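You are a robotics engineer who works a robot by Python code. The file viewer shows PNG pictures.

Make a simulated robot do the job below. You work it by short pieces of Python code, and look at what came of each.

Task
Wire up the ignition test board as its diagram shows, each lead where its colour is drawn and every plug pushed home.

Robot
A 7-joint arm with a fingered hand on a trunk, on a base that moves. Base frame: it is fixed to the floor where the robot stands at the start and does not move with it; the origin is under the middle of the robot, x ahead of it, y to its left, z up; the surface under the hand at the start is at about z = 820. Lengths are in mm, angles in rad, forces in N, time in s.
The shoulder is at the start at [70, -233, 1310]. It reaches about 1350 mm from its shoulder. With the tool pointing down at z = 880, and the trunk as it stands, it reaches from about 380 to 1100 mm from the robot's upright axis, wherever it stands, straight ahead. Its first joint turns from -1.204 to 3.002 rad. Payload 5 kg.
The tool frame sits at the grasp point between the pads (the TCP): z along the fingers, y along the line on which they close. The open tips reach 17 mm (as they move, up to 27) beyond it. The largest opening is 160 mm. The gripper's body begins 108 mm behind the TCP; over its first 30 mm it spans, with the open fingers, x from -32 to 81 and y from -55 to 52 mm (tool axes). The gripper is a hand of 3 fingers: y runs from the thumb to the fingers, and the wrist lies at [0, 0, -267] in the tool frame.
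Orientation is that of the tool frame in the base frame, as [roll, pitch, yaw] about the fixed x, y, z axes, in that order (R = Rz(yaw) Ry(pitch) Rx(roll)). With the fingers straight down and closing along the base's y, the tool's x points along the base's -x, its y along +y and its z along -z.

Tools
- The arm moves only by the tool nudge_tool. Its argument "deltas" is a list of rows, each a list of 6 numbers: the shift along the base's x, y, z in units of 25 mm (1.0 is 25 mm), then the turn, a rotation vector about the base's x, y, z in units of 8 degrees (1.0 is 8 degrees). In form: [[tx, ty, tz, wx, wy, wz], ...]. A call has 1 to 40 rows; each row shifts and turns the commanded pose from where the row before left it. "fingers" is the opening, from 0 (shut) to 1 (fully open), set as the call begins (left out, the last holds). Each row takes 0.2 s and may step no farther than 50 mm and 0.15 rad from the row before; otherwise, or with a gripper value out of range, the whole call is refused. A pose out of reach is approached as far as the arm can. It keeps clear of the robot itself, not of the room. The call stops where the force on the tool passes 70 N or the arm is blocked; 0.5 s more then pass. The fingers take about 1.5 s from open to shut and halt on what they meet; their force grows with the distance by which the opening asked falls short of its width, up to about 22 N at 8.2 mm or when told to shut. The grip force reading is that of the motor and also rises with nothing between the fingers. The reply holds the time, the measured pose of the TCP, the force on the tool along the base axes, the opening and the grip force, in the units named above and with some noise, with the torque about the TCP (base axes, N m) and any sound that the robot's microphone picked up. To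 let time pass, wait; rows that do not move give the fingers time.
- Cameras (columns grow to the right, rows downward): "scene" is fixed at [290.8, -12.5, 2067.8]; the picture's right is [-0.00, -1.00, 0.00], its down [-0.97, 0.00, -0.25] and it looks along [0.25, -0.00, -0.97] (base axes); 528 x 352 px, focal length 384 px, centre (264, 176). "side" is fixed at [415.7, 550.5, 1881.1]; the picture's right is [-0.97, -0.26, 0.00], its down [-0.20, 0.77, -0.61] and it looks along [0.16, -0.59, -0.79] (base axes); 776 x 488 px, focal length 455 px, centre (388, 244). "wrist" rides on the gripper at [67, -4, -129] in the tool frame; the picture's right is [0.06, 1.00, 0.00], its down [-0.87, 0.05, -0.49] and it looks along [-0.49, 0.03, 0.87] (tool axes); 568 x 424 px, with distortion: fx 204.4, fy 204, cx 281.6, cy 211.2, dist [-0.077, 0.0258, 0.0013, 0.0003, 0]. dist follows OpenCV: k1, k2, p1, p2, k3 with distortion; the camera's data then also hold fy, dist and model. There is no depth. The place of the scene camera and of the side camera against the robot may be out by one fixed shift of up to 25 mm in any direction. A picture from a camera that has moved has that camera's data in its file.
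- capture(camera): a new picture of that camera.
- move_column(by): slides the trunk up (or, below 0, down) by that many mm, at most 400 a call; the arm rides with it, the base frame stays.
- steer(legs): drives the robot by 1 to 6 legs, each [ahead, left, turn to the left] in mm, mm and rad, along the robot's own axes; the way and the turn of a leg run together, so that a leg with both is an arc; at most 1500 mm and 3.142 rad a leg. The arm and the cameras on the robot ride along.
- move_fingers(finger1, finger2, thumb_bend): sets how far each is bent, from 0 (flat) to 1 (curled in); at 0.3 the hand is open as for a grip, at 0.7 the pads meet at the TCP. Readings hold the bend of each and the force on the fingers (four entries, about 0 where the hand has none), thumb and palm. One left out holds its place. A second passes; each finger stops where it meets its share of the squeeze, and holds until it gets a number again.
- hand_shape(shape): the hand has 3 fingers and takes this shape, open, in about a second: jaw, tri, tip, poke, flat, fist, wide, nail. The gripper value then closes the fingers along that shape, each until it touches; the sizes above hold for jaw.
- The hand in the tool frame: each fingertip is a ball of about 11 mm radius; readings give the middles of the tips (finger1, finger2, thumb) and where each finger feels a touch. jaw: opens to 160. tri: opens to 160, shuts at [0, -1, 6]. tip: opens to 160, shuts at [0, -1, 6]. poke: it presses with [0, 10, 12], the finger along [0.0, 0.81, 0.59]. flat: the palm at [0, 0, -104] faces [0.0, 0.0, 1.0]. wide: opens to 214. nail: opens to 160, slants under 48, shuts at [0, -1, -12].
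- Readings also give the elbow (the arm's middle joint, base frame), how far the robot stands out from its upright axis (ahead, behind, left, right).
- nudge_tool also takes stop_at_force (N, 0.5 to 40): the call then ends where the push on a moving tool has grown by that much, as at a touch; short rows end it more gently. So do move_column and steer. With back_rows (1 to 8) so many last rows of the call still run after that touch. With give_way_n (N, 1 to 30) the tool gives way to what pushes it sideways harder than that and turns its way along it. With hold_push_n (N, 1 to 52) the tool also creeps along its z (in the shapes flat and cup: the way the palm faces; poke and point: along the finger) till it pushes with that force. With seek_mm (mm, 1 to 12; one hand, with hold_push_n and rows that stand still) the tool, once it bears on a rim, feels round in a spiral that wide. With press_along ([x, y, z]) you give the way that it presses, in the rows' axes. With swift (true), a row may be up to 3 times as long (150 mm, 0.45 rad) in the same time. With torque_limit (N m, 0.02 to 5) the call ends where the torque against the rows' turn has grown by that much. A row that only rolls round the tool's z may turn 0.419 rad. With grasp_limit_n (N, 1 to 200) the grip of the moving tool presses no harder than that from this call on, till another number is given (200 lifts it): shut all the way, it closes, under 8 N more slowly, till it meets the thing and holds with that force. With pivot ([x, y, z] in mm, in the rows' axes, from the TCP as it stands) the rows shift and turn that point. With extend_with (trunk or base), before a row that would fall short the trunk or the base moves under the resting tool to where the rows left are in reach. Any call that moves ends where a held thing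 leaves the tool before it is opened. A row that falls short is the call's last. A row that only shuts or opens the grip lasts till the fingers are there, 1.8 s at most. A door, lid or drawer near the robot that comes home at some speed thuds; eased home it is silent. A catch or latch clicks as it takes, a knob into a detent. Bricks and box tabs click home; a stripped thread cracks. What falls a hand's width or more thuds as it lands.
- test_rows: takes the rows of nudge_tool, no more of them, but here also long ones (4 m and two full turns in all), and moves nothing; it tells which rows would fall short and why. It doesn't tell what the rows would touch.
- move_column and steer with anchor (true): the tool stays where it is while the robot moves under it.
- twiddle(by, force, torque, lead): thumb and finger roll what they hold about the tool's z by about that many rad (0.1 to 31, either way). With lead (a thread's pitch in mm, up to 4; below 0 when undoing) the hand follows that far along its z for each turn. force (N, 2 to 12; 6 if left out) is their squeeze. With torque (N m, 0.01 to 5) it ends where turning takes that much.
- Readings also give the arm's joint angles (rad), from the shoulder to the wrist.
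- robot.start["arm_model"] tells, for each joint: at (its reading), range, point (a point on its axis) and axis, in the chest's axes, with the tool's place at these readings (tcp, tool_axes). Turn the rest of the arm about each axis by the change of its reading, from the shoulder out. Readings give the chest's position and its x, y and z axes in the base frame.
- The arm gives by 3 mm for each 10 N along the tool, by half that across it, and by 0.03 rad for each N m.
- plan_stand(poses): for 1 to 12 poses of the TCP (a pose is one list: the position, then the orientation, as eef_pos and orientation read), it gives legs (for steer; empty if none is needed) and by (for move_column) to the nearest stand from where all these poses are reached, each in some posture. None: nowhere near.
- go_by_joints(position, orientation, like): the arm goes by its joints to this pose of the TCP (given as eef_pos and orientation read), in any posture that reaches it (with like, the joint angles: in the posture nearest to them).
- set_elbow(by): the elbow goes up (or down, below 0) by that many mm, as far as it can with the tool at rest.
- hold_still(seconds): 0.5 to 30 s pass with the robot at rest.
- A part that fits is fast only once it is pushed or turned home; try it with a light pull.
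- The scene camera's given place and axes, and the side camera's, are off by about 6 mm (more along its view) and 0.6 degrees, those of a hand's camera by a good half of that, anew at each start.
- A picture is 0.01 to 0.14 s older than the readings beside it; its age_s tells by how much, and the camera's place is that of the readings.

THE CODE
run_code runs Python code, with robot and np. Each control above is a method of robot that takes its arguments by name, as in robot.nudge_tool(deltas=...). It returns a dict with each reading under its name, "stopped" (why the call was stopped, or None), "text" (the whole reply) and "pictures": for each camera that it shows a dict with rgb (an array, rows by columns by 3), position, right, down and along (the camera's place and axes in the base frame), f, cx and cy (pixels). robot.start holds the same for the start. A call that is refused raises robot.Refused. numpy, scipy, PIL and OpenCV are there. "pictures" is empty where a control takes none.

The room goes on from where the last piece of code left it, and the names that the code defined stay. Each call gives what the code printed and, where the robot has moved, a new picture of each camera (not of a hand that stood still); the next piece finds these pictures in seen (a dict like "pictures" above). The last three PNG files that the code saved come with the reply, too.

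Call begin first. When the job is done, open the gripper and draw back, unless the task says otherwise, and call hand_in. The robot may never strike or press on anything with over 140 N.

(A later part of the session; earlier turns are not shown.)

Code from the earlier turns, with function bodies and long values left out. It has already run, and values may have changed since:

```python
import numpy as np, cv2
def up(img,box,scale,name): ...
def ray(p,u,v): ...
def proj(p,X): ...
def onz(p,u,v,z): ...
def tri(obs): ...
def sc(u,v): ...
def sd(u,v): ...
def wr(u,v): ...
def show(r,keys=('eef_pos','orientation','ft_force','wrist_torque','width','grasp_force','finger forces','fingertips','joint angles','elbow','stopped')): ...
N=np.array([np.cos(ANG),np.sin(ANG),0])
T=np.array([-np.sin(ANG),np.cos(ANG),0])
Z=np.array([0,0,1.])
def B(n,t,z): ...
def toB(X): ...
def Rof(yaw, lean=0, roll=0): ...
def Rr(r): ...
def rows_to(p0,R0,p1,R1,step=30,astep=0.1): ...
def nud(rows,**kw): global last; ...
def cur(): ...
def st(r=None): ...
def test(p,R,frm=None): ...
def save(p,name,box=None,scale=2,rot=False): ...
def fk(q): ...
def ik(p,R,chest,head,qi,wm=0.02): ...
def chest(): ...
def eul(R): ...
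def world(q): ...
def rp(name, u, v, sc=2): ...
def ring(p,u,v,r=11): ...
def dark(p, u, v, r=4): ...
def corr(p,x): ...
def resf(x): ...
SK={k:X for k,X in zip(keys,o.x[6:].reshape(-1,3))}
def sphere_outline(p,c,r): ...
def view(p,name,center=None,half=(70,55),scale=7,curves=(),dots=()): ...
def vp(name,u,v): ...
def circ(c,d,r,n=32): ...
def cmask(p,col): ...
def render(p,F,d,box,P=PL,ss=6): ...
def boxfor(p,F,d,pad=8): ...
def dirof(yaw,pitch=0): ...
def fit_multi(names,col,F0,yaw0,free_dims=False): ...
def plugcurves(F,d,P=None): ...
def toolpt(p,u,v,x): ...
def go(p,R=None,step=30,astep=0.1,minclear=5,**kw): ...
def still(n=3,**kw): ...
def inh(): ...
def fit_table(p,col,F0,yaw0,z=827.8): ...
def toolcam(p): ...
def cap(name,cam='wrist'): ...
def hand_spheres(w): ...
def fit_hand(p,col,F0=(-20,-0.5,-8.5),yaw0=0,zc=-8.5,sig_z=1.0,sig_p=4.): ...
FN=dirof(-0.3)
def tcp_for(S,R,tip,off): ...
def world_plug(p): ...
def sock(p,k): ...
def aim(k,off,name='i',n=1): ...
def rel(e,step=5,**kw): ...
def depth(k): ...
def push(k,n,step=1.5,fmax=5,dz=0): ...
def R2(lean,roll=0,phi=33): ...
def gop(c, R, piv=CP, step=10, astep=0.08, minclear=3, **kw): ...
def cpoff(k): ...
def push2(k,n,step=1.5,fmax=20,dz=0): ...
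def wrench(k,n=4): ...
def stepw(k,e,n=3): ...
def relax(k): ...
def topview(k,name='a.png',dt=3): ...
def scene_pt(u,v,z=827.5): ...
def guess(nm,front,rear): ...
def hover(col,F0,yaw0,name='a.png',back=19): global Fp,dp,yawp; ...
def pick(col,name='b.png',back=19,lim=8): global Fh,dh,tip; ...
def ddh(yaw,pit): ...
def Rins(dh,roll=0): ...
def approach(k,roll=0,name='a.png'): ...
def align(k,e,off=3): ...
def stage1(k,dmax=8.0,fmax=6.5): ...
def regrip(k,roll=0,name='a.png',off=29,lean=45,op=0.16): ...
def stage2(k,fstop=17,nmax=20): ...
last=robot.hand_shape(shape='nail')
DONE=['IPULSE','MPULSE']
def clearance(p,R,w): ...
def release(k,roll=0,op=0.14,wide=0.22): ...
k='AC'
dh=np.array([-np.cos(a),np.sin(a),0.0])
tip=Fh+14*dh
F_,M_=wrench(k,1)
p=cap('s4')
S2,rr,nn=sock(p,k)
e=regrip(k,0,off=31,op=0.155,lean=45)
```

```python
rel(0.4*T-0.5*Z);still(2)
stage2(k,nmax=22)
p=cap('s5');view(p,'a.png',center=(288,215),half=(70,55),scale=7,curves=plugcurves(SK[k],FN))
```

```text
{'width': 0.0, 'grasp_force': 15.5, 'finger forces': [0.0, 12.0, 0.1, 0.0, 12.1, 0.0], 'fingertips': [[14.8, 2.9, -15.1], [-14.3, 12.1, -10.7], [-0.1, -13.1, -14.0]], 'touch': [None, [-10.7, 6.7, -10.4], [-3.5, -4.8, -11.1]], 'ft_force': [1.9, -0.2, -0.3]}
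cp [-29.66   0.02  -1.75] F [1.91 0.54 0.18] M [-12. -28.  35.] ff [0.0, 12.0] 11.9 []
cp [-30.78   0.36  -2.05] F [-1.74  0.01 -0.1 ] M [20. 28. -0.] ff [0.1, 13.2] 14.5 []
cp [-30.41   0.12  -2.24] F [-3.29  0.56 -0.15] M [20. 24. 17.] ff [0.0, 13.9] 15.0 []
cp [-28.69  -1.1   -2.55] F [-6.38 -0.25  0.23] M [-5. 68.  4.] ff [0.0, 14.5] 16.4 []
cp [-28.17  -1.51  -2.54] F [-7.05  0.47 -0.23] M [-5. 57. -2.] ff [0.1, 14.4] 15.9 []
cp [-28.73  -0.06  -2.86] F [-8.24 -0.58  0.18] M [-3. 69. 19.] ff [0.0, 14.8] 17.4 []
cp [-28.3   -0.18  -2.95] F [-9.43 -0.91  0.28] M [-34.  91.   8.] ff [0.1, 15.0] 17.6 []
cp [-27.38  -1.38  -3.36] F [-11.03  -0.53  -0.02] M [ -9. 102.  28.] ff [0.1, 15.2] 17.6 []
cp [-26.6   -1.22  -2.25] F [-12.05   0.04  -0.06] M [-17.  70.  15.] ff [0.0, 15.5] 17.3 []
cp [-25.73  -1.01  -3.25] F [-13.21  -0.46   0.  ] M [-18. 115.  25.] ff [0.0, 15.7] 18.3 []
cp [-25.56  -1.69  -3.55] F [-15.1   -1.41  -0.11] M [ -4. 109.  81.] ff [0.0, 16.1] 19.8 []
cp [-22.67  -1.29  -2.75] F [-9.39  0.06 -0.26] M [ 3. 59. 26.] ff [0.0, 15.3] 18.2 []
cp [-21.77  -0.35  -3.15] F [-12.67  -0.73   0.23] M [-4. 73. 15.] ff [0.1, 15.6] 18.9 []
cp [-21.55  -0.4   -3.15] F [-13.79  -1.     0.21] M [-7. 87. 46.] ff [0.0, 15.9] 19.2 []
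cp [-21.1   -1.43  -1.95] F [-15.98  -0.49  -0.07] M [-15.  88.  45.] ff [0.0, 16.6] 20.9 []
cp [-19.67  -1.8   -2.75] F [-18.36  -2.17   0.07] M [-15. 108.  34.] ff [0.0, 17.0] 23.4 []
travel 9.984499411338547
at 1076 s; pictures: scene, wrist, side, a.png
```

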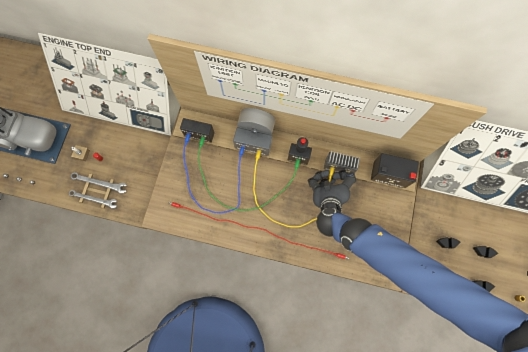

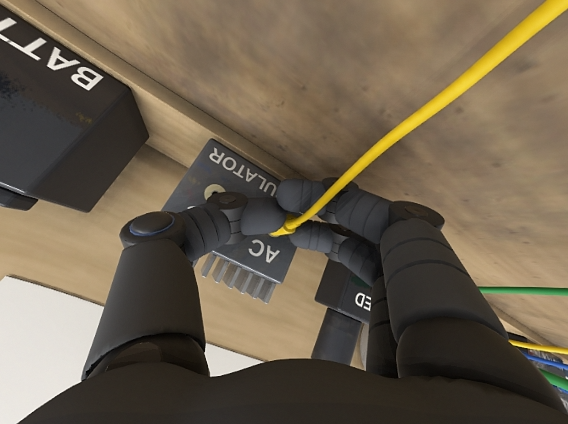

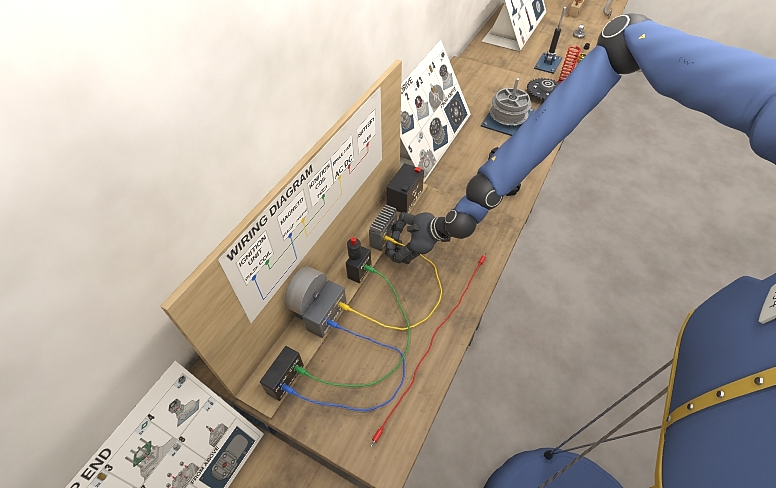

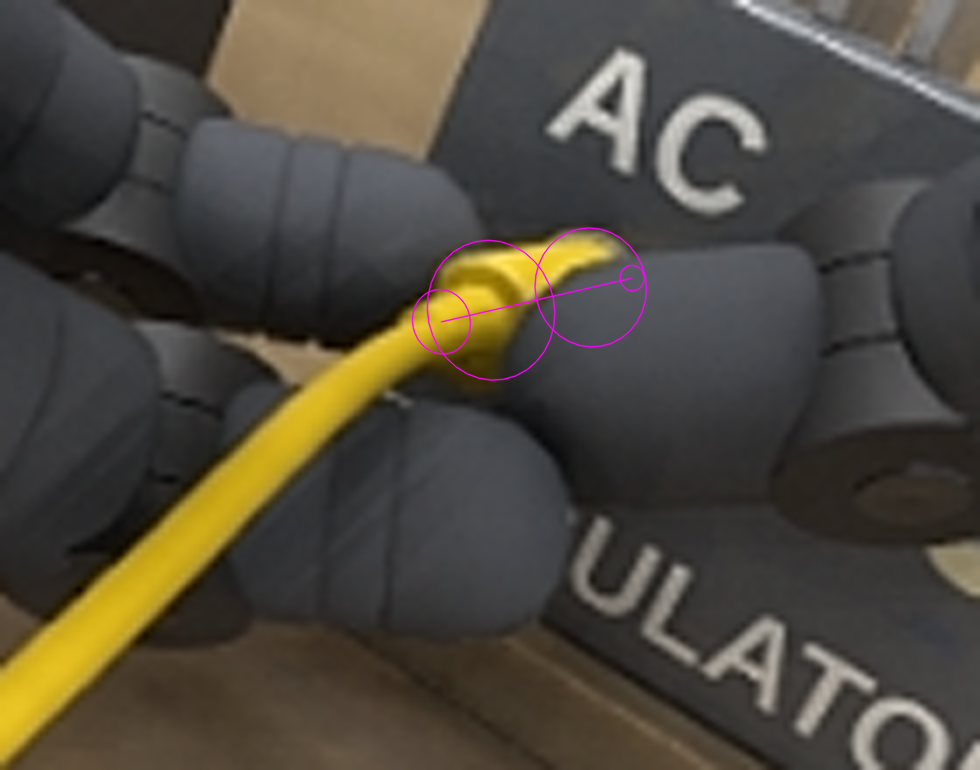

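```python
def release2(k):
    relax(k); still(6,fingers=0.15);st()
    rel(-18*FN,step=6,stop_at_force=4); still(3,fingers=0.24);st()
    gop(SK[k]-36*FN+3*Z+2*T,Rof(0),stop_at_force=4,minclear=2);st()
    if last['stopped']: raise RuntimeError('touch')
    rel(50*Z-5*N,step=12,stop_at_force=3);st()
    if last['stopped']: raise RuntimeError('touch')
release2(k);DONE.append(k);topview(k)
```

```text
cp [-21.22  -1.76  -0.55] F [-11.05  -0.11  -0.15] M [-4. 79. 47.] ff [0.1, 15.9] 20.2 []
cp [-21.26  -1.98  -1.35] F [-2.2   0.16 -0.2 ] M [-2.  7. 45.] ff [0.0, 14.0] 15.8 []
cp [-21.26  -1.98  -1.35] F [-2.47  0.5   0.11] M [31. 65. 36.] ff [0.0, 13.8] 15.8 []
cp [-21.77  -2.    -1.65] F [0.28 0.86 1.72] M [-1. 53. 13.] ff [0.1, 13.8] 13.9 []
B [655.64 -72.58 856.3 ] F [0.07 0.33 0.51] w 24.3 g 0.1 ff [0.0, 0.0, 0.0, 0.0, 0.0, 0.0] q [1.271, 0.911, -2.105, 1.847, -0.058, -0.853, -0.166] elb [ 274.12 -416.42 1383.6 ]
B [636.71 -71.33 857.2 ] F [-0.05 -0.04  0.17] w 37.3 g 0.1 ff [0.1, 0.0, 0.0, 0.1, 0.0, 0.1] q [1.26, 0.929, -2.112, 1.881, -0.026, -0.878, -0.192] elb [ 261.02 -420.96 1383.9 ]
B [632.88 -66.19 864.1 ] F [0.1  1.26 0.4 ] w 37.3 g 0.0 ff [0.0, 0.0, 0.1, 0.0, 0.0, 0.1] q [1.333, 0.728, -1.805, 1.524, -1.169, -0.162, 0.778] elb [ 353.46 -337.8  1396.8 ]
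B [628.84 -65.22 911.5 ] F [-0.73 -0.38 -1.1 ] w 37.3 g 0.1 ff [0.1, 0.1, 0.0, 0.0, 0.0, 0.1] q [1.381, 0.757, -1.775, 1.595, -1.239, -0.15, 0.819] elb [ 347.26 -352.48 1421.4 ]
B [598.5  -64.49 893.9 ] F [ 0.09 -0.26 -0.15] w 37.3 g 0.1 ff [0.0, 0.0, 0.0, 0.0, 0.0, 0.0] q [1.517, 0.728, -2.08, 1.667, -1.033, -0.103, -2.138] elb [ 364.99 -339.93 1479.4 ]
at 1103 s; pictures: scene, wrist, side, a.png
```

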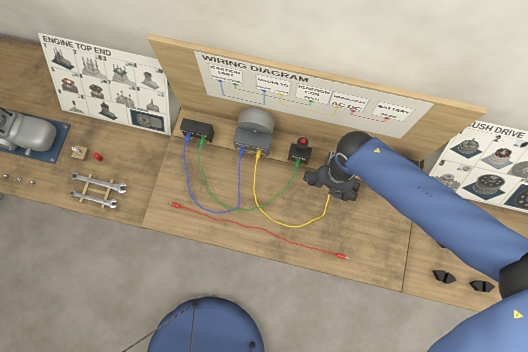

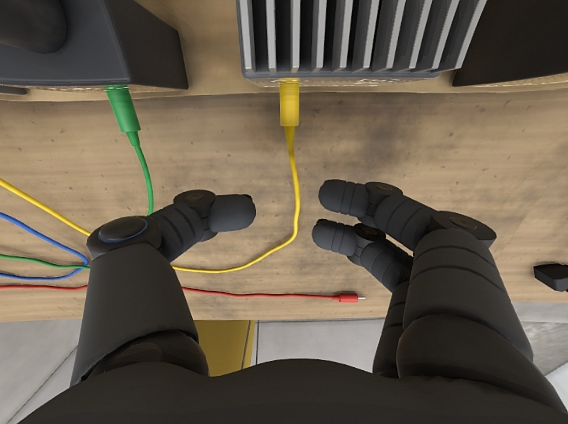

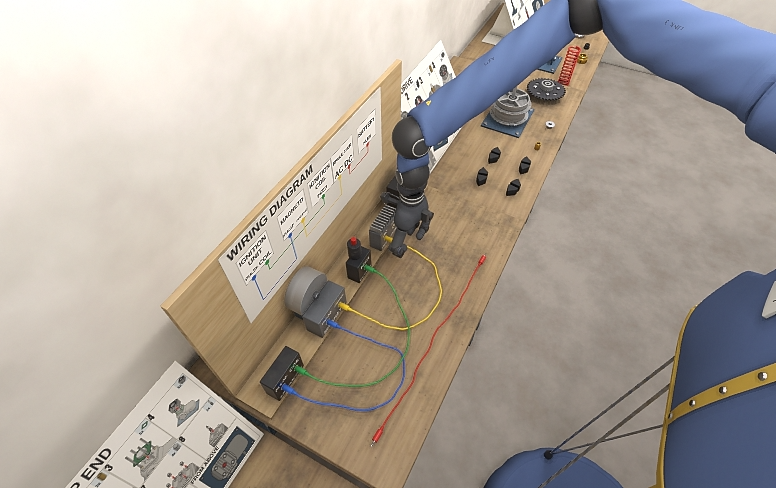

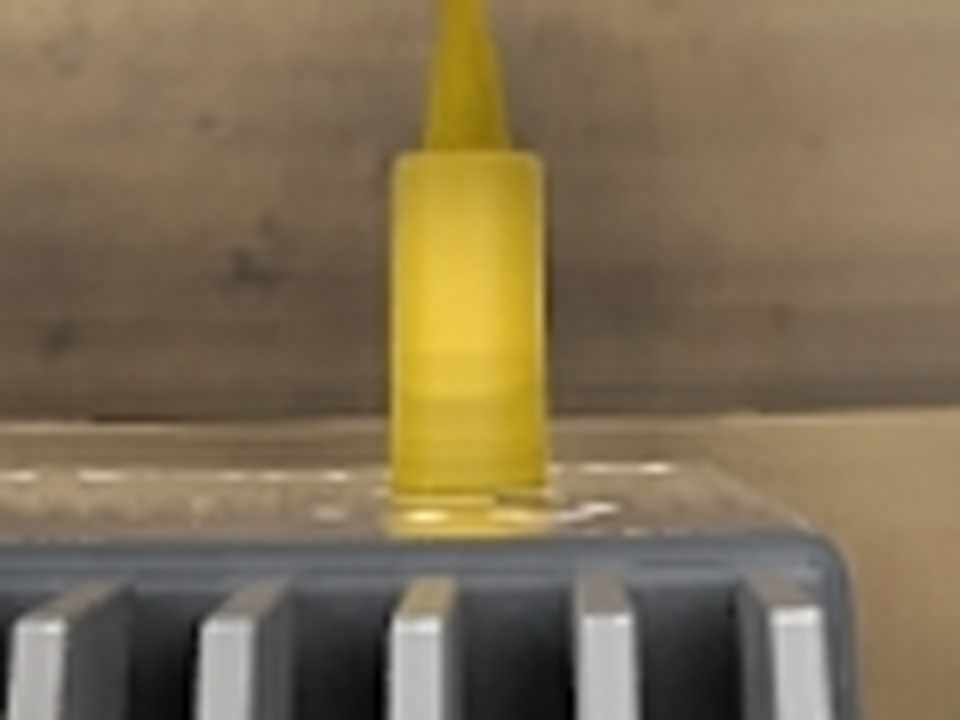

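```python
go(B(560,-65,980),Rof(175,0)); go(B(480,-100,980),Rof(30,0)); go(B(405,-130,915),Rof(-90),fingers=0.16);still(2)
p=cap('r0');save(p,'a.png',rot=True);st()
```

```text
B [ 405.86 -133.06  916.1 ] F [0.18 0.19 0.01] w 25.7 g 0.0 ff [0.1, 0.0, 0.0, 0.1, 0.1, 0.0] q [1.279, 1.087, -1.784, 2.068, -1.213, -0.335, 2.494] elb [ 200.64 -473.04 1431.8 ]
at 1114 s; pictures: scene, wrist, side, a.png
```

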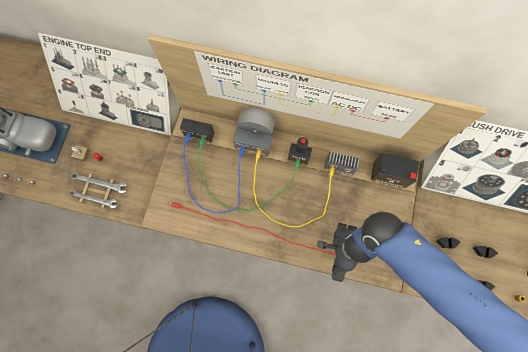

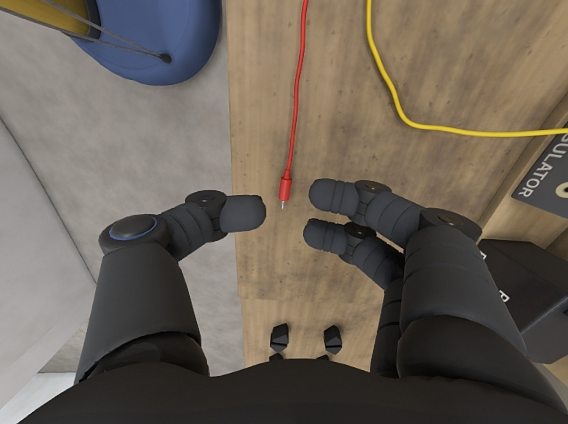

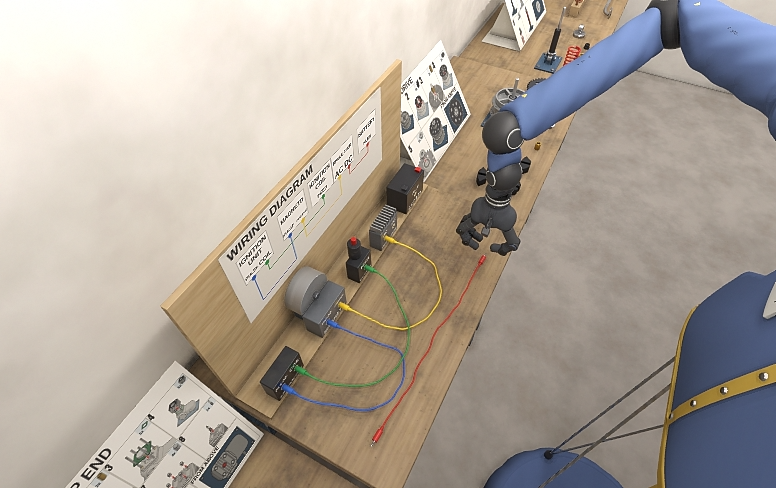

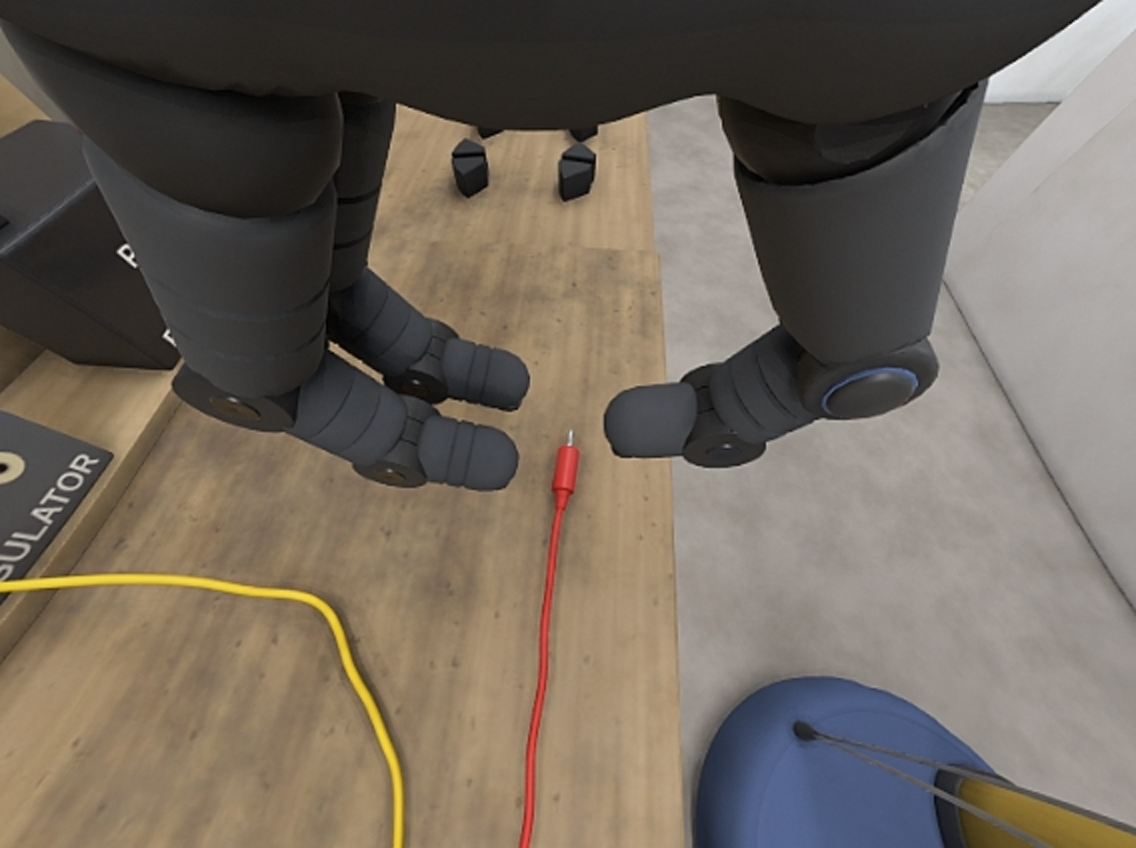

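```python
F0,y0=guess('r0',(569,447),(563,490));print(toB(F0),y0)
hover('red',F0,y0,back=19.5)
```

```text
[ 406.06 -171.92  827.5 ] -93.108251091181
far [ 406.15 -170.14  827.8 ] -94.23570902984314
near [ 407.33 -169.06  827.8 ] -94.20509349375821
B [ 405.95 -150.33  846.4 ] F [ 0.23 -0.31  0.06] w 25.7 g 0.0 ff [0.0, 0.0, 0.0, 0.0, 0.1, 0.0] q [1.204, 1.079, -1.813, 1.983, -1.11, -0.386, 2.473] elb [ 196.79 -467.39 1397.  ]
at 1119 s; pictures: scene, wrist, side, a.png
```

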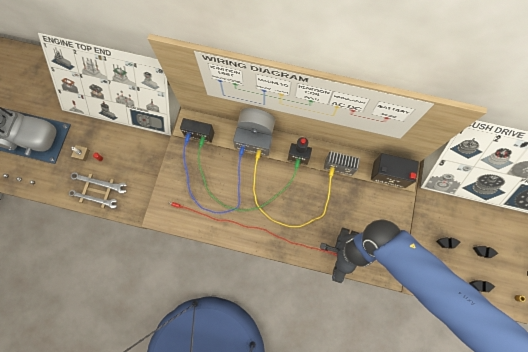

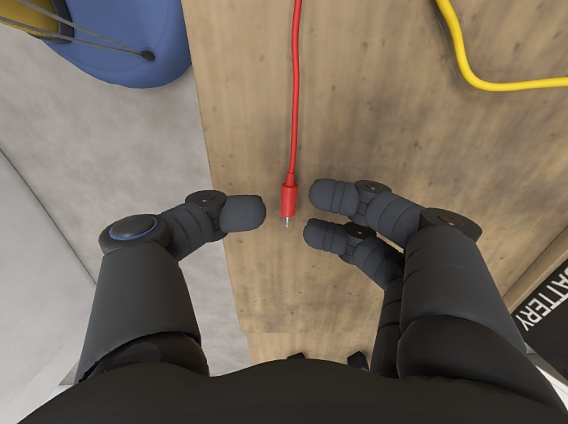

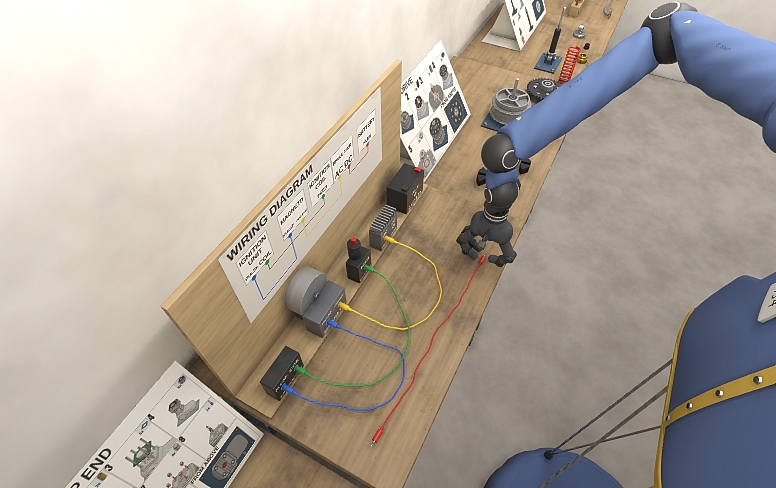

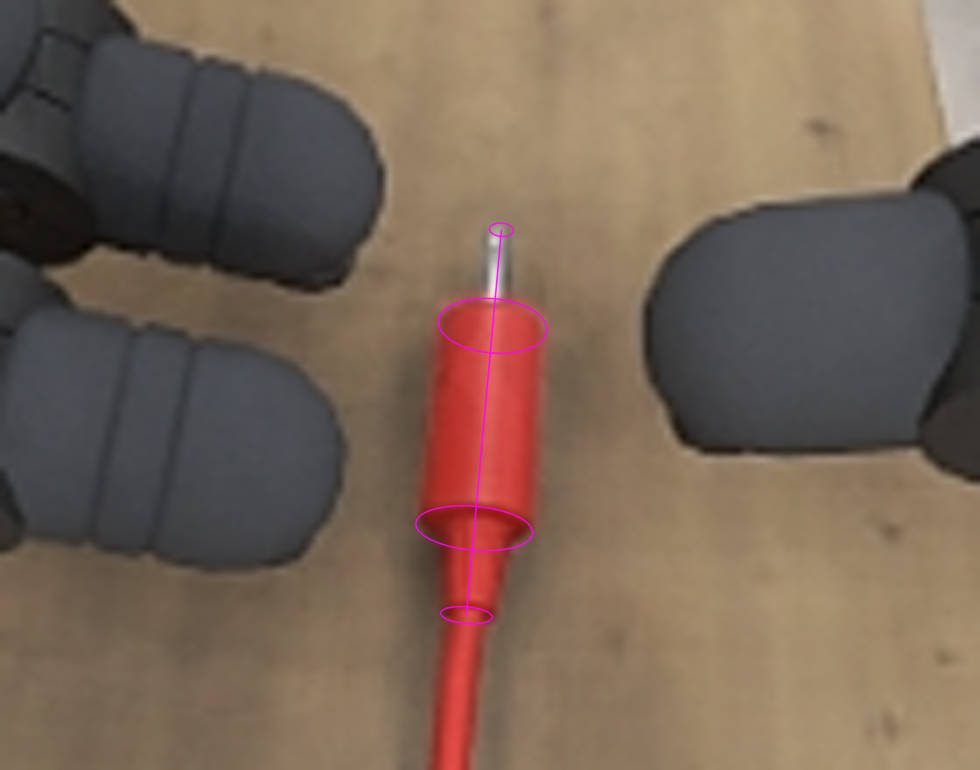

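```python
pick('red',lim=10,back=19.5)
```

```text
B [ 409.47 -151.23  827.3 ] F [ 0.15  0.24 -0.6 ] w 25.7 g 0.0 ff [0.1, 0.0, 0.1, 0.1, 0.0, 0.0] q [1.18, 1.066, -1.813, 1.946, -1.08, -0.382, 2.447] elb [ 202.32 -463.47 1387.2 ]
STOPPED: stopped in row 9: the force on the tool changed by as much as was asked; the commanded pose now lies on the row's line, as far along as the tool got
B [ 411.26 -150.58  817.9 ] F [-0.34  0.54  1.7 ] w 25.8 g 0.1 ff [0.5, 0.0, 0.0, 0.0, 0.0, 0.1] q [1.166, 1.059, -1.812, 1.934, -1.066, -0.387, 2.436] elb [ 202.81 -463.76 1380.7 ]
{'width': 5.9, 'grasp_force': 6.1, 'finger forces': [1.9, 3.9, 0.0, 0.1, 5.9, 0.1], 'fingertips': [[14.7, 10.9, -11.1], [-15.3, 11.9, -12.3], [0.1, -17.4, -12.5]], 'touch': [[14.9, 2.9, -8.5], [-14.8, 5.6, -7.3], [-0.3, -9.7, -9.1]], 'ft_force': [0.0, 0.4, 3.3]}
{'width': 4.7, 'grasp_force': 9.7, 'finger forces': [2.8, 4.2, 0.0, 0.0, 7.5, 0.0], 'fingertips': [[14.7, 10.9, -11.1], [-15.3, 11.9, -12.3], [0.4, -15.3, -12.9]], 'touch': [[14.9, 2.3, -8.8], [-14.6, 3.8, -10.3], [-1.0, -7.2, -10.6]], 'ft_force': [-0.4, 1.1, -0.3]}
[-20.29  -1.97  -8.34] (np.float64(-3.6), np.float64(-0.3)) tip [-34.26  -2.86  -8.28]
at 1127 s; pictures: scene, wrist, side, b.png
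```

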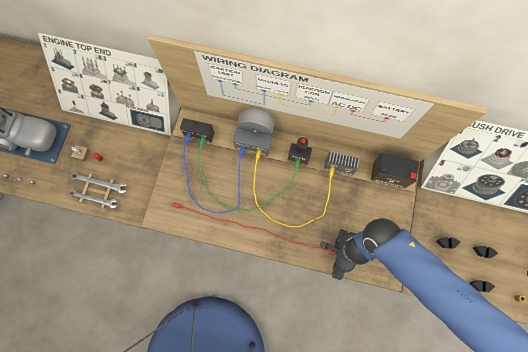

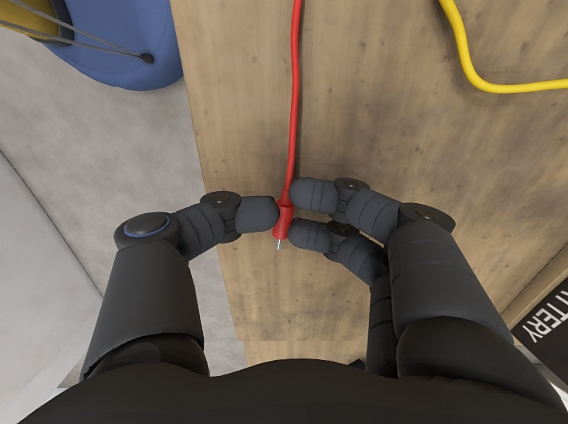

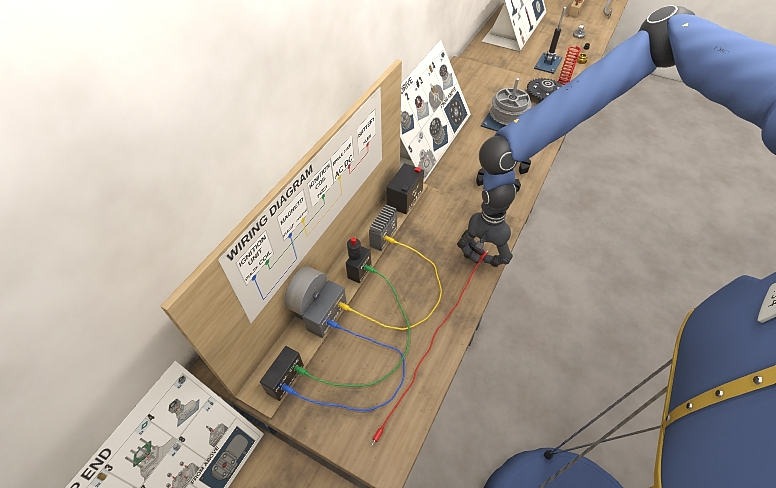

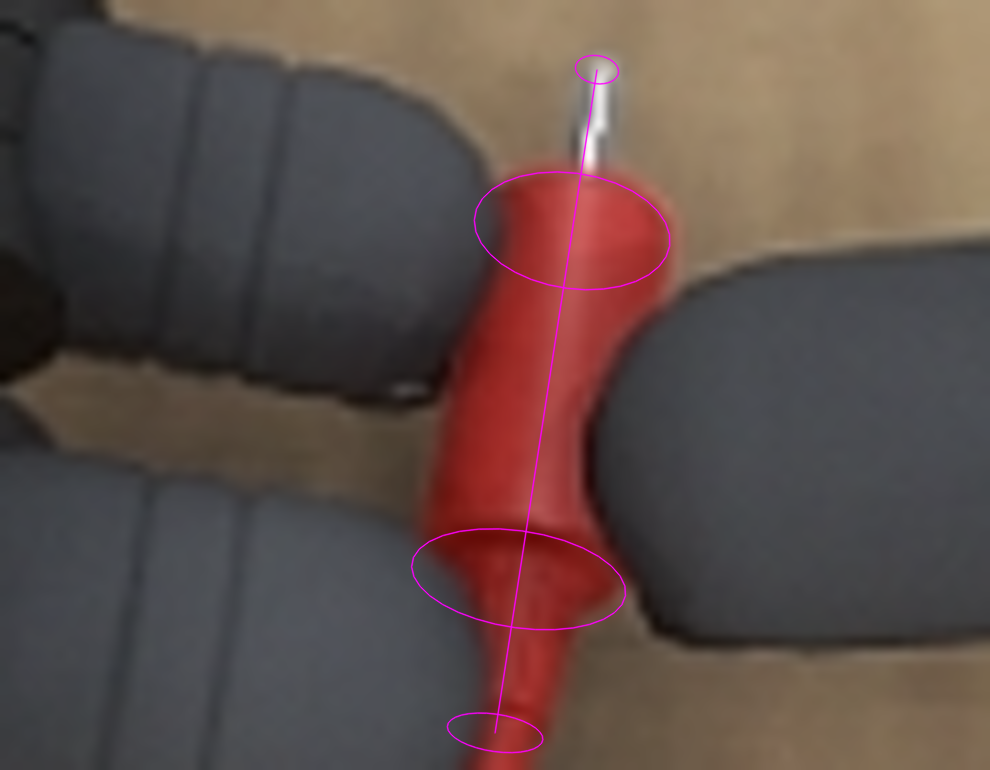

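```python
go(B(402,-165,858),Rof(-92),step=10,stop_at_force=5);st()
go(B(398,-405,862),Rof(-92),step=12,stop_at_force=5);still(2);st();inh()
```

```text
B [ 401.56 -162.72  859.2 ] F [ 0.46 -0.2  -0.3 ] w 4.7 g 9.7 ff [2.7, 4.3, 0.0, 0.0, 7.7, 0.1] q [1.201, 1.117, -1.785, 2.004, -1.122, -0.377, 2.419] elb [ 179.39 -478.73 1401.4 ]
B [ 397.73 -406.67  862.2 ] F [-0.13 -0.29 -0.2 ] w 4.7 g 9.6 ff [2.9, 4.2, 0.0, 0.1, 7.6, 0.0] q [1.185, 1.372, -1.758, 1.756, -1.021, -0.185, 1.943] elb [  56.91 -534.94 1449.8 ]
{'width': 4.7, 'grasp_force': 9.6, 'finger forces': [2.9, 4.2, 0.0, 0.1, 7.6, 0.0], 'fingertips': [[14.7, 10.9, -11.1], [-15.3, 11.9, -12.3], [0.4, -15.3, -12.9]], 'touch': [[15.3, 2.1, -8.9], [-14.8, 4.2, -10.2], [-0.8, -7.2, -10.4]], 'ft_force': [-1.4, 0.5, 0.4]}
at 1139 s; pictures: scene, wrist, side
```

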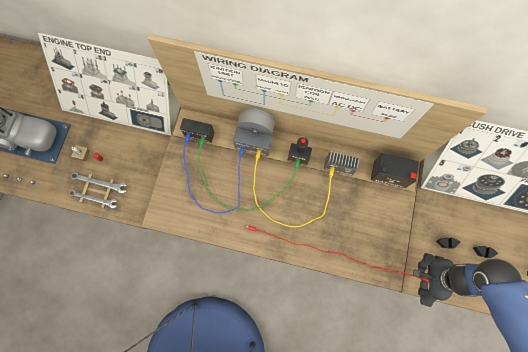

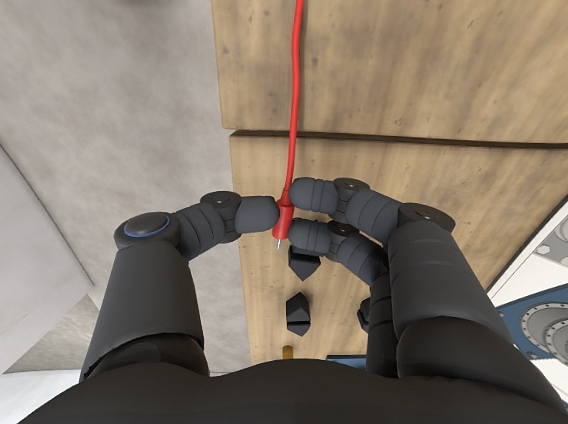

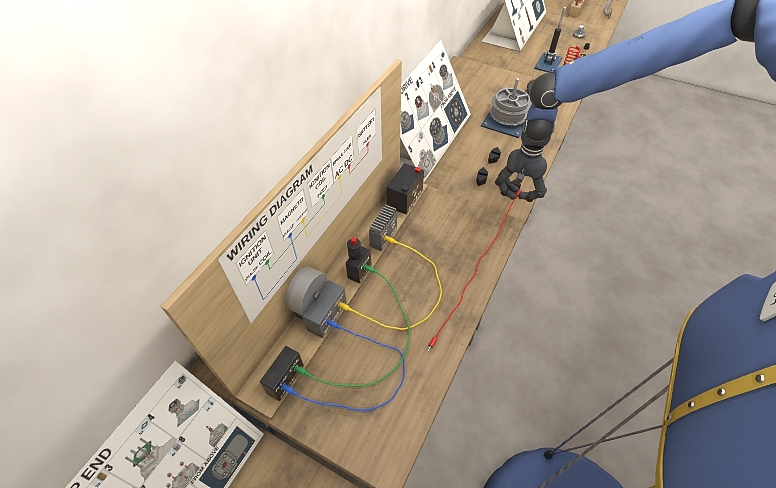

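```python
go(B(398,-445,868),Rof(-90),step=12,stop_at_force=5);st()
go(B(470,-400,885),Rof(-55),step=15,stop_at_force=5);st()
go(B(540,-325,888),Rof(-20),step=15,stop_at_force=5);st()
go(B(580,-265,880),Rof(0),step=15,stop_at_force=5);st()
k='PLUS'
R=Rins(dh,0); gop(SK[k]-30*FN,R,piv=tip,stop_at_force=5);still(3);inh()
p=cap('h3');Fh,dh,ang=fit_hand(p,'red',sig_z=0.3,sig_p=1.);tip=Fh+14*dh;print(Fh,ang,'tip',tip)
view(toolcam(p),'b.png',center=(288,220),half=(45,35),scale=11,curves=plugcurves(Fh,dh))
view(toolcam(p),'a.png',center=(288,220),half=(45,35),scale=11)
S2,rr,nn=sock(p,k);print(toB(S2),rr,nn)
```

```text
B [ 397.58 -444.9   868.  ] F [-0.05  0.19  0.4 ] w 4.7 g 9.8 ff [2.8, 4.2, 0.1, 0.1, 7.6, 0.0] q [1.183, 1.395, -1.744, 1.698, -1.026, -0.141, 1.845] elb [  40.5 -533.9 1455.7]
B [ 470.97 -400.14  884.7 ] F [-0.68  0.25 -0.2 ] w 4.7 g 10.0 ff [2.8, 4.1, 0.0, 0.0, 7.6, 0.1] q [1.314, 1.276, -1.813, 1.649, -1.087, -0.113, 1.304] elb [ 109.43 -517.3  1450.8 ]
B [ 539.23 -323.39  888.2 ] F [-0.22  0.05 -0.5 ] w 4.7 g 10.4 ff [2.8, 4.2, 0.0, 0.0, 7.7, 0.1] q [1.36, 1.126, -1.84, 1.607, -1.105, -0.112, 0.815] elb [ 192.02 -482.86 1442.1 ]
B [ 579.89 -268.09  877.7 ] F [ 0.49  0.12 -0.1 ] w 4.7 g 9.9 ff [2.8, 4.1, 0.0, 0.0, 7.5, 0.1] q [1.379, 1.005, -1.874, 1.557, -1.107, -0.101, 0.534] elb [ 243.13 -444.26 1438.  ]
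{'width': 4.6, 'grasp_force': 9.4, 'finger forces': [2.6, 4.1, 0.1, 0.0, 7.6, 0.0], 'fingertips': [[14.7, 10.9, -11.1], [-15.3, 11.9, -12.3], [0.4, -15.3, -12.9]], 'touch': [[15.2, 2.1, -8.8], [-14.7, 4.1, -10.3], [-1.7, -6.7, -9.5]], 'ft_force': [-1.2, -0.3, -0.7]}
[-20.35  -1.66  -8.33] (np.float64(-3.0), np.float64(-0.2)) tip [-34.33  -2.38  -8.27]
[ 672.01 -262.05  874.05] 7.39 48
at 1156 s; pictures: scene, wrist, side, b.png, a.png
```

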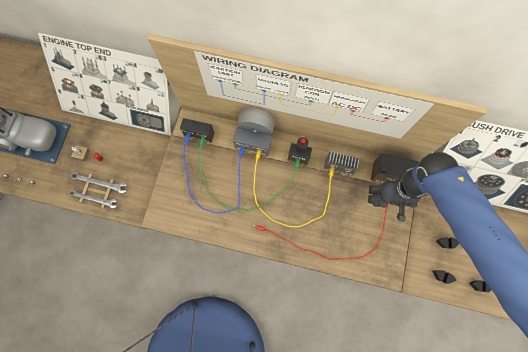

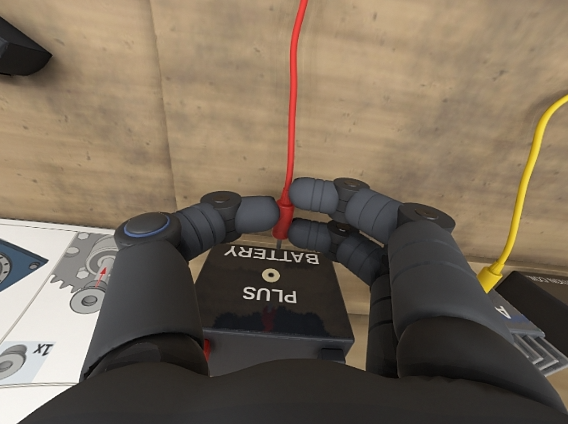

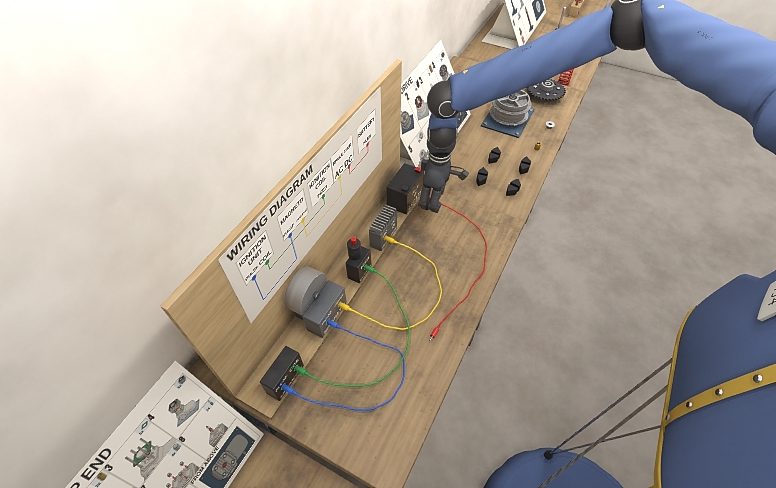

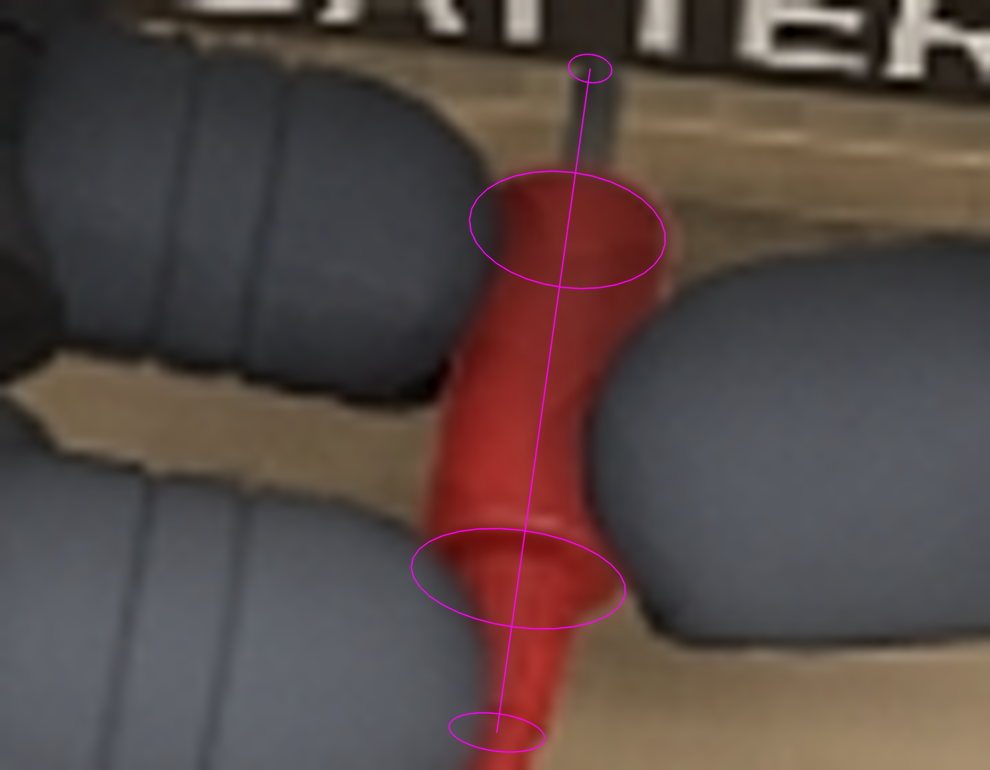

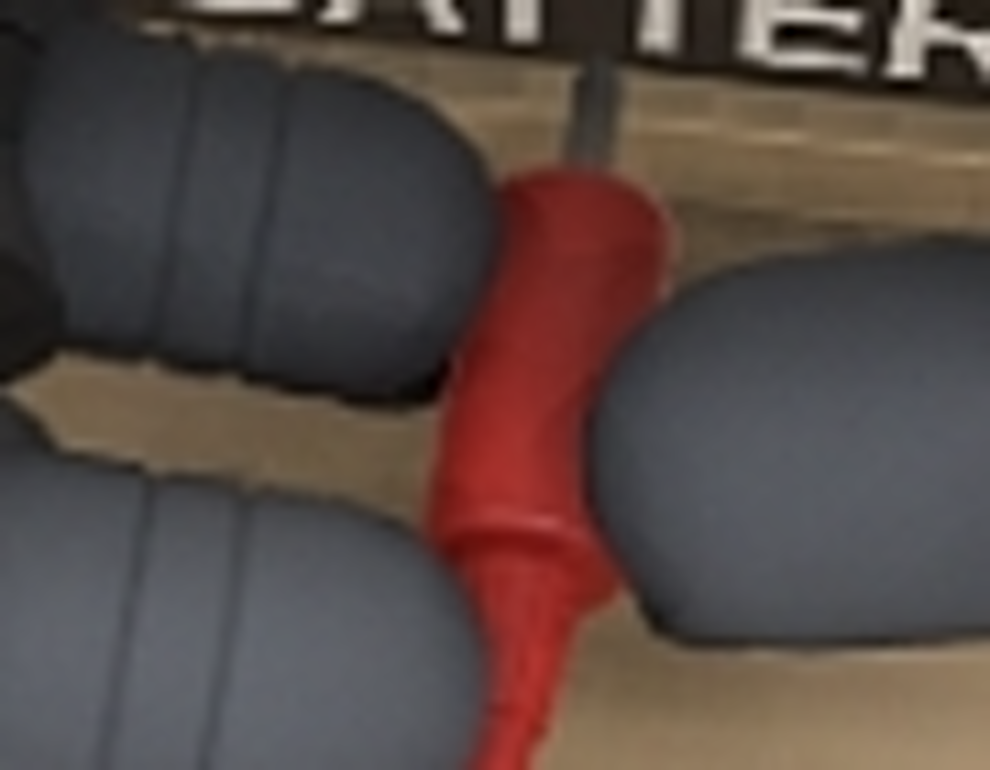

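```python
a=np.radians(-2.7);dh=np.array([-np.cos(a),np.sin(a),0.0]);Fh=np.array([-20.3,-2.35,-8.3]);tip=Fh+14*dh;print(tip)
view(toolcam(p),'b.png',center=(288,220),half=(45,35),scale=11,curves=plugcurves(Fh,dh))
SK['AC']=B(675.6,-67.3,871.1)
SK[k]=B(674.3,-261.8,871.3)
e=approach(k,0);print(toB(e))
L=[]
for i in range(5):
    still(1);p=cap('tmp');S2,rr,nn=sock(p,k);L.append(np.r_[toB(S2),rr])
print(np.array(L).round(2),np.mean(L,0))
```

```text
[-34.28  -3.01  -8.3 ]
sock [ 674.3  -262.56  872.  ] 7.42 48 move [14.11 -0.43  1.44]
sock [ 674.29 -262.76  872.53] 7.4 43 move [ 0.22  0.67 -0.56]
B [ 636.27 -262.06  864.3 ] F [-0.57 -0.15  0.14] w 4.6 g 9.4 ff [2.7, 4.1, 0.0, 0.0, 7.6, 0.1] q [1.363, 0.913, -1.862, 1.403, -1.098, -0.058, 0.443] elb [ 284.42 -414.33 1427.  ]
[ 0.22  0.67 -0.56]
[[ 674.29 -262.79  872.58    7.4 ]
 [ 674.29 -262.77  872.53    7.4 ]
 [ 674.29 -262.77  872.53    7.39]
 [ 674.29 -262.76  872.52    7.4 ]
 [ 674.29 -262.79  872.52    7.4 ]] [ 674.29 -262.78  872.54    7.4 ]
at 1160 s; pictures: scene, wrist, side, b.png, a.png
```

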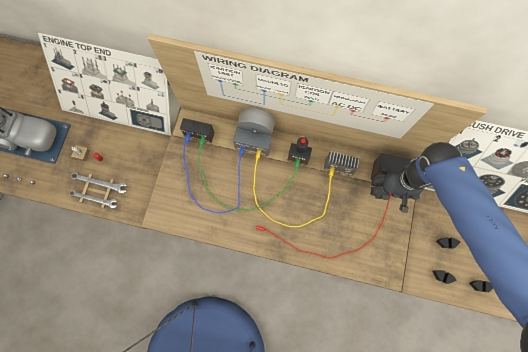

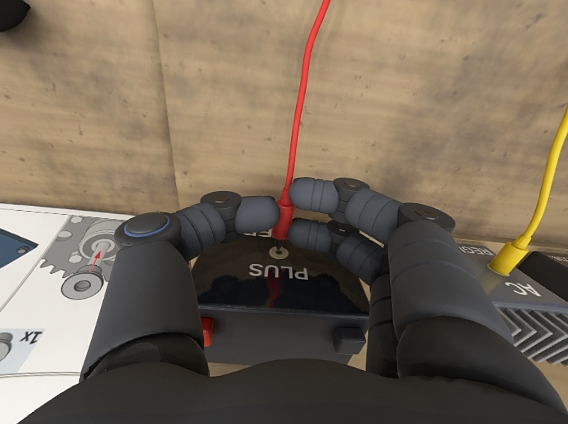

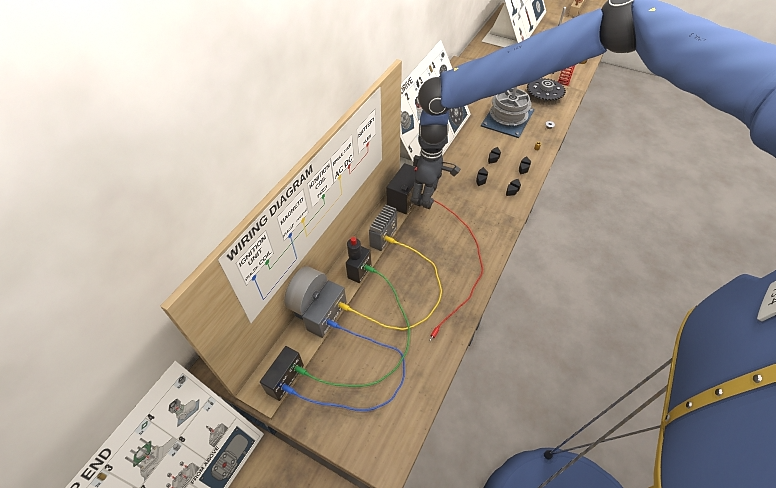

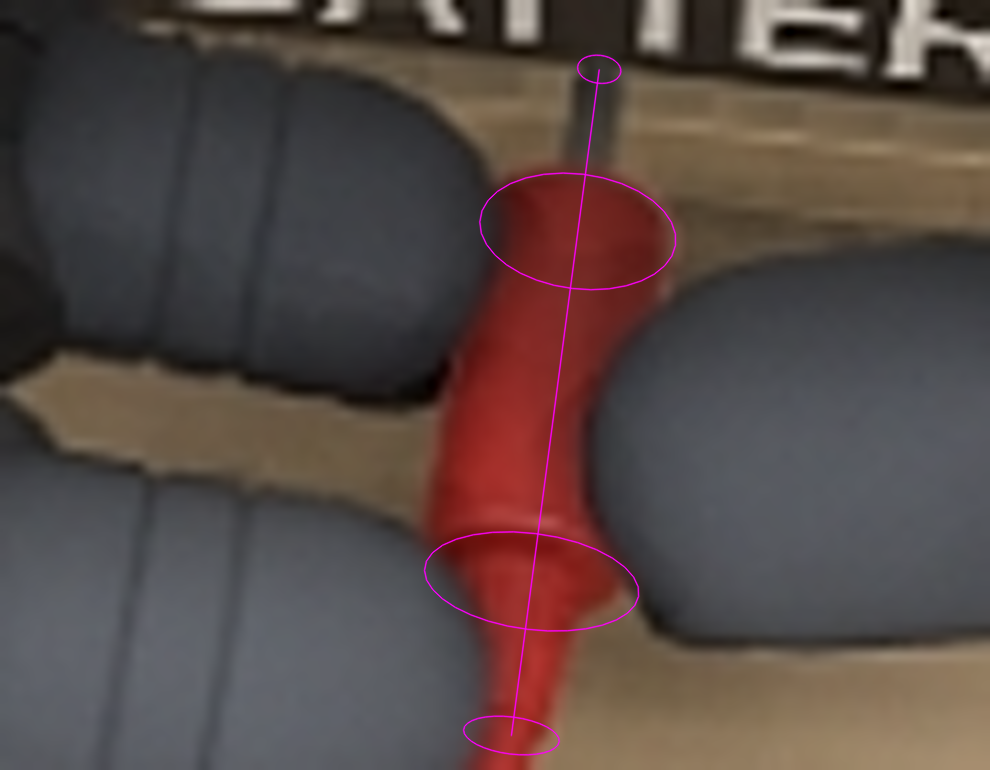

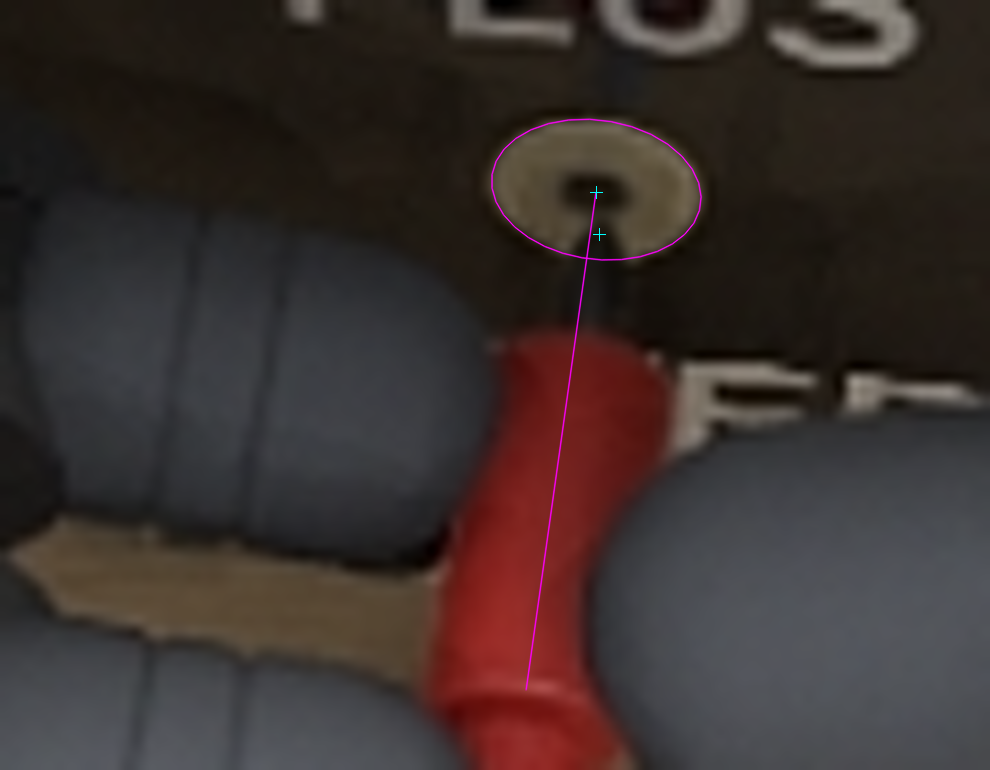

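```python
SK[k]=B(675.0,-262.6,871.3)
p,S,e=aim(k,3);e=align(k,e);st()
stage1(k,dmax=7.6,fmax=6.5)
p=cap('s1');S2,rr,nn=sock(p,k);print(toB(S2),rr,nn,last['width']);view(p,'a.png',center=(288,215),half=(60,55),scale=8,curves=plugcurves(S2-7*FN,FN))
```

```text
sock [ 675.   -262.76  871.72] 7.45 43 move [ 1.88  0.66 -1.32]
sock [ 675.   -263.53  870.99] 7.52 43 move [-0.12 -0.35 -0.58]
sock [ 675.   -262.99  871.66] 7.5 43 move [0.22 0.32 0.19]
B [ 636.47 -261.19  862.9 ] F [ 0.27  0.18 -0.12] w 4.6 g 9.6 ff [2.7, 4.1, 0.1, 0.0, 7.6, 0.0] q [1.361, 0.908, -1.862, 1.395, -1.094, -0.056, 0.44] elb [ 287.9  -412.55 1423.2 ]
depth -1.0 F [ 0.01  0.03 -0.3 ] M [-17. -26. -21.] [[14.1, 2.1, -8.3], [-16.0, 3.5, -10.4], [-1.7, -7.0, -10.2]]
depth -0.8 F [-0.21  0.1  -0.69] M [  2. -35. -14.] [[15.2, 1.6, -7.4], [-15.4, 4.1, -10.4], [-0.7, -6.9, -9.6]]
depth 0.9 F [-0.1   0.18 -0.35] M [ -9. -56. -47.] [[15.3, 2.4, -7.1], [-15.3, 3.5, -9.7], [-1.3, -7.2, -10.0]]
depth 3.8 F [-0.11  0.31  0.23] M [ 25.   4. -51.] [[15.0, 2.1, -7.8], [-15.1, 3.4, -10.6], [-1.9, -7.1, -10.3]]
depth 3.5 F [-0.83  0.3   0.34] M [29. -5. 30.] [[15.2, 1.9, -8.3], [-14.6, 4.2, -9.9], [-1.7, -7.2, -10.1]]
depth 3.9 F [-2.41  0.28 -0.41] M [-29. -29.   3.] [[14.7, 2.2, -8.7], [-15.1, 3.8, -9.7], [-0.8, -6.7, -11.1]]
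depth 5.1 F [-3.46 -0.21  0.3 ] M [-17. -24. -10.] [[15.1, 1.6, -8.0], [-15.1, 4.0, -9.1], [-1.0, -6.9, -9.9]]
depth 5.2 F [-4.26 -0.15 -0.03] M [  8.  -9. -27.] [[15.5, 1.7, -7.7], [-14.6, 3.6, -10.6], [-1.1, -8.1, -9.5]]
depth 6.8 F [-2.26  1.04 -0.13] M [ 21.   7. -51.] [[14.0, 2.6, -8.3], [-14.7, 3.8, -10.0], [-0.6, -7.1, -9.9]]
depth 9.0 F [-4.19  0.26 -0.02] M [  2.  -0. -12.] [[13.8, 0.9, -8.5], [-15.0, 3.9, -10.1], [-1.2, -7.5, -9.3]]
[ 675.   -262.67  872.55] 7.4 31 4.3
at 1175 s; pictures: scene, wrist, side, a.png
```

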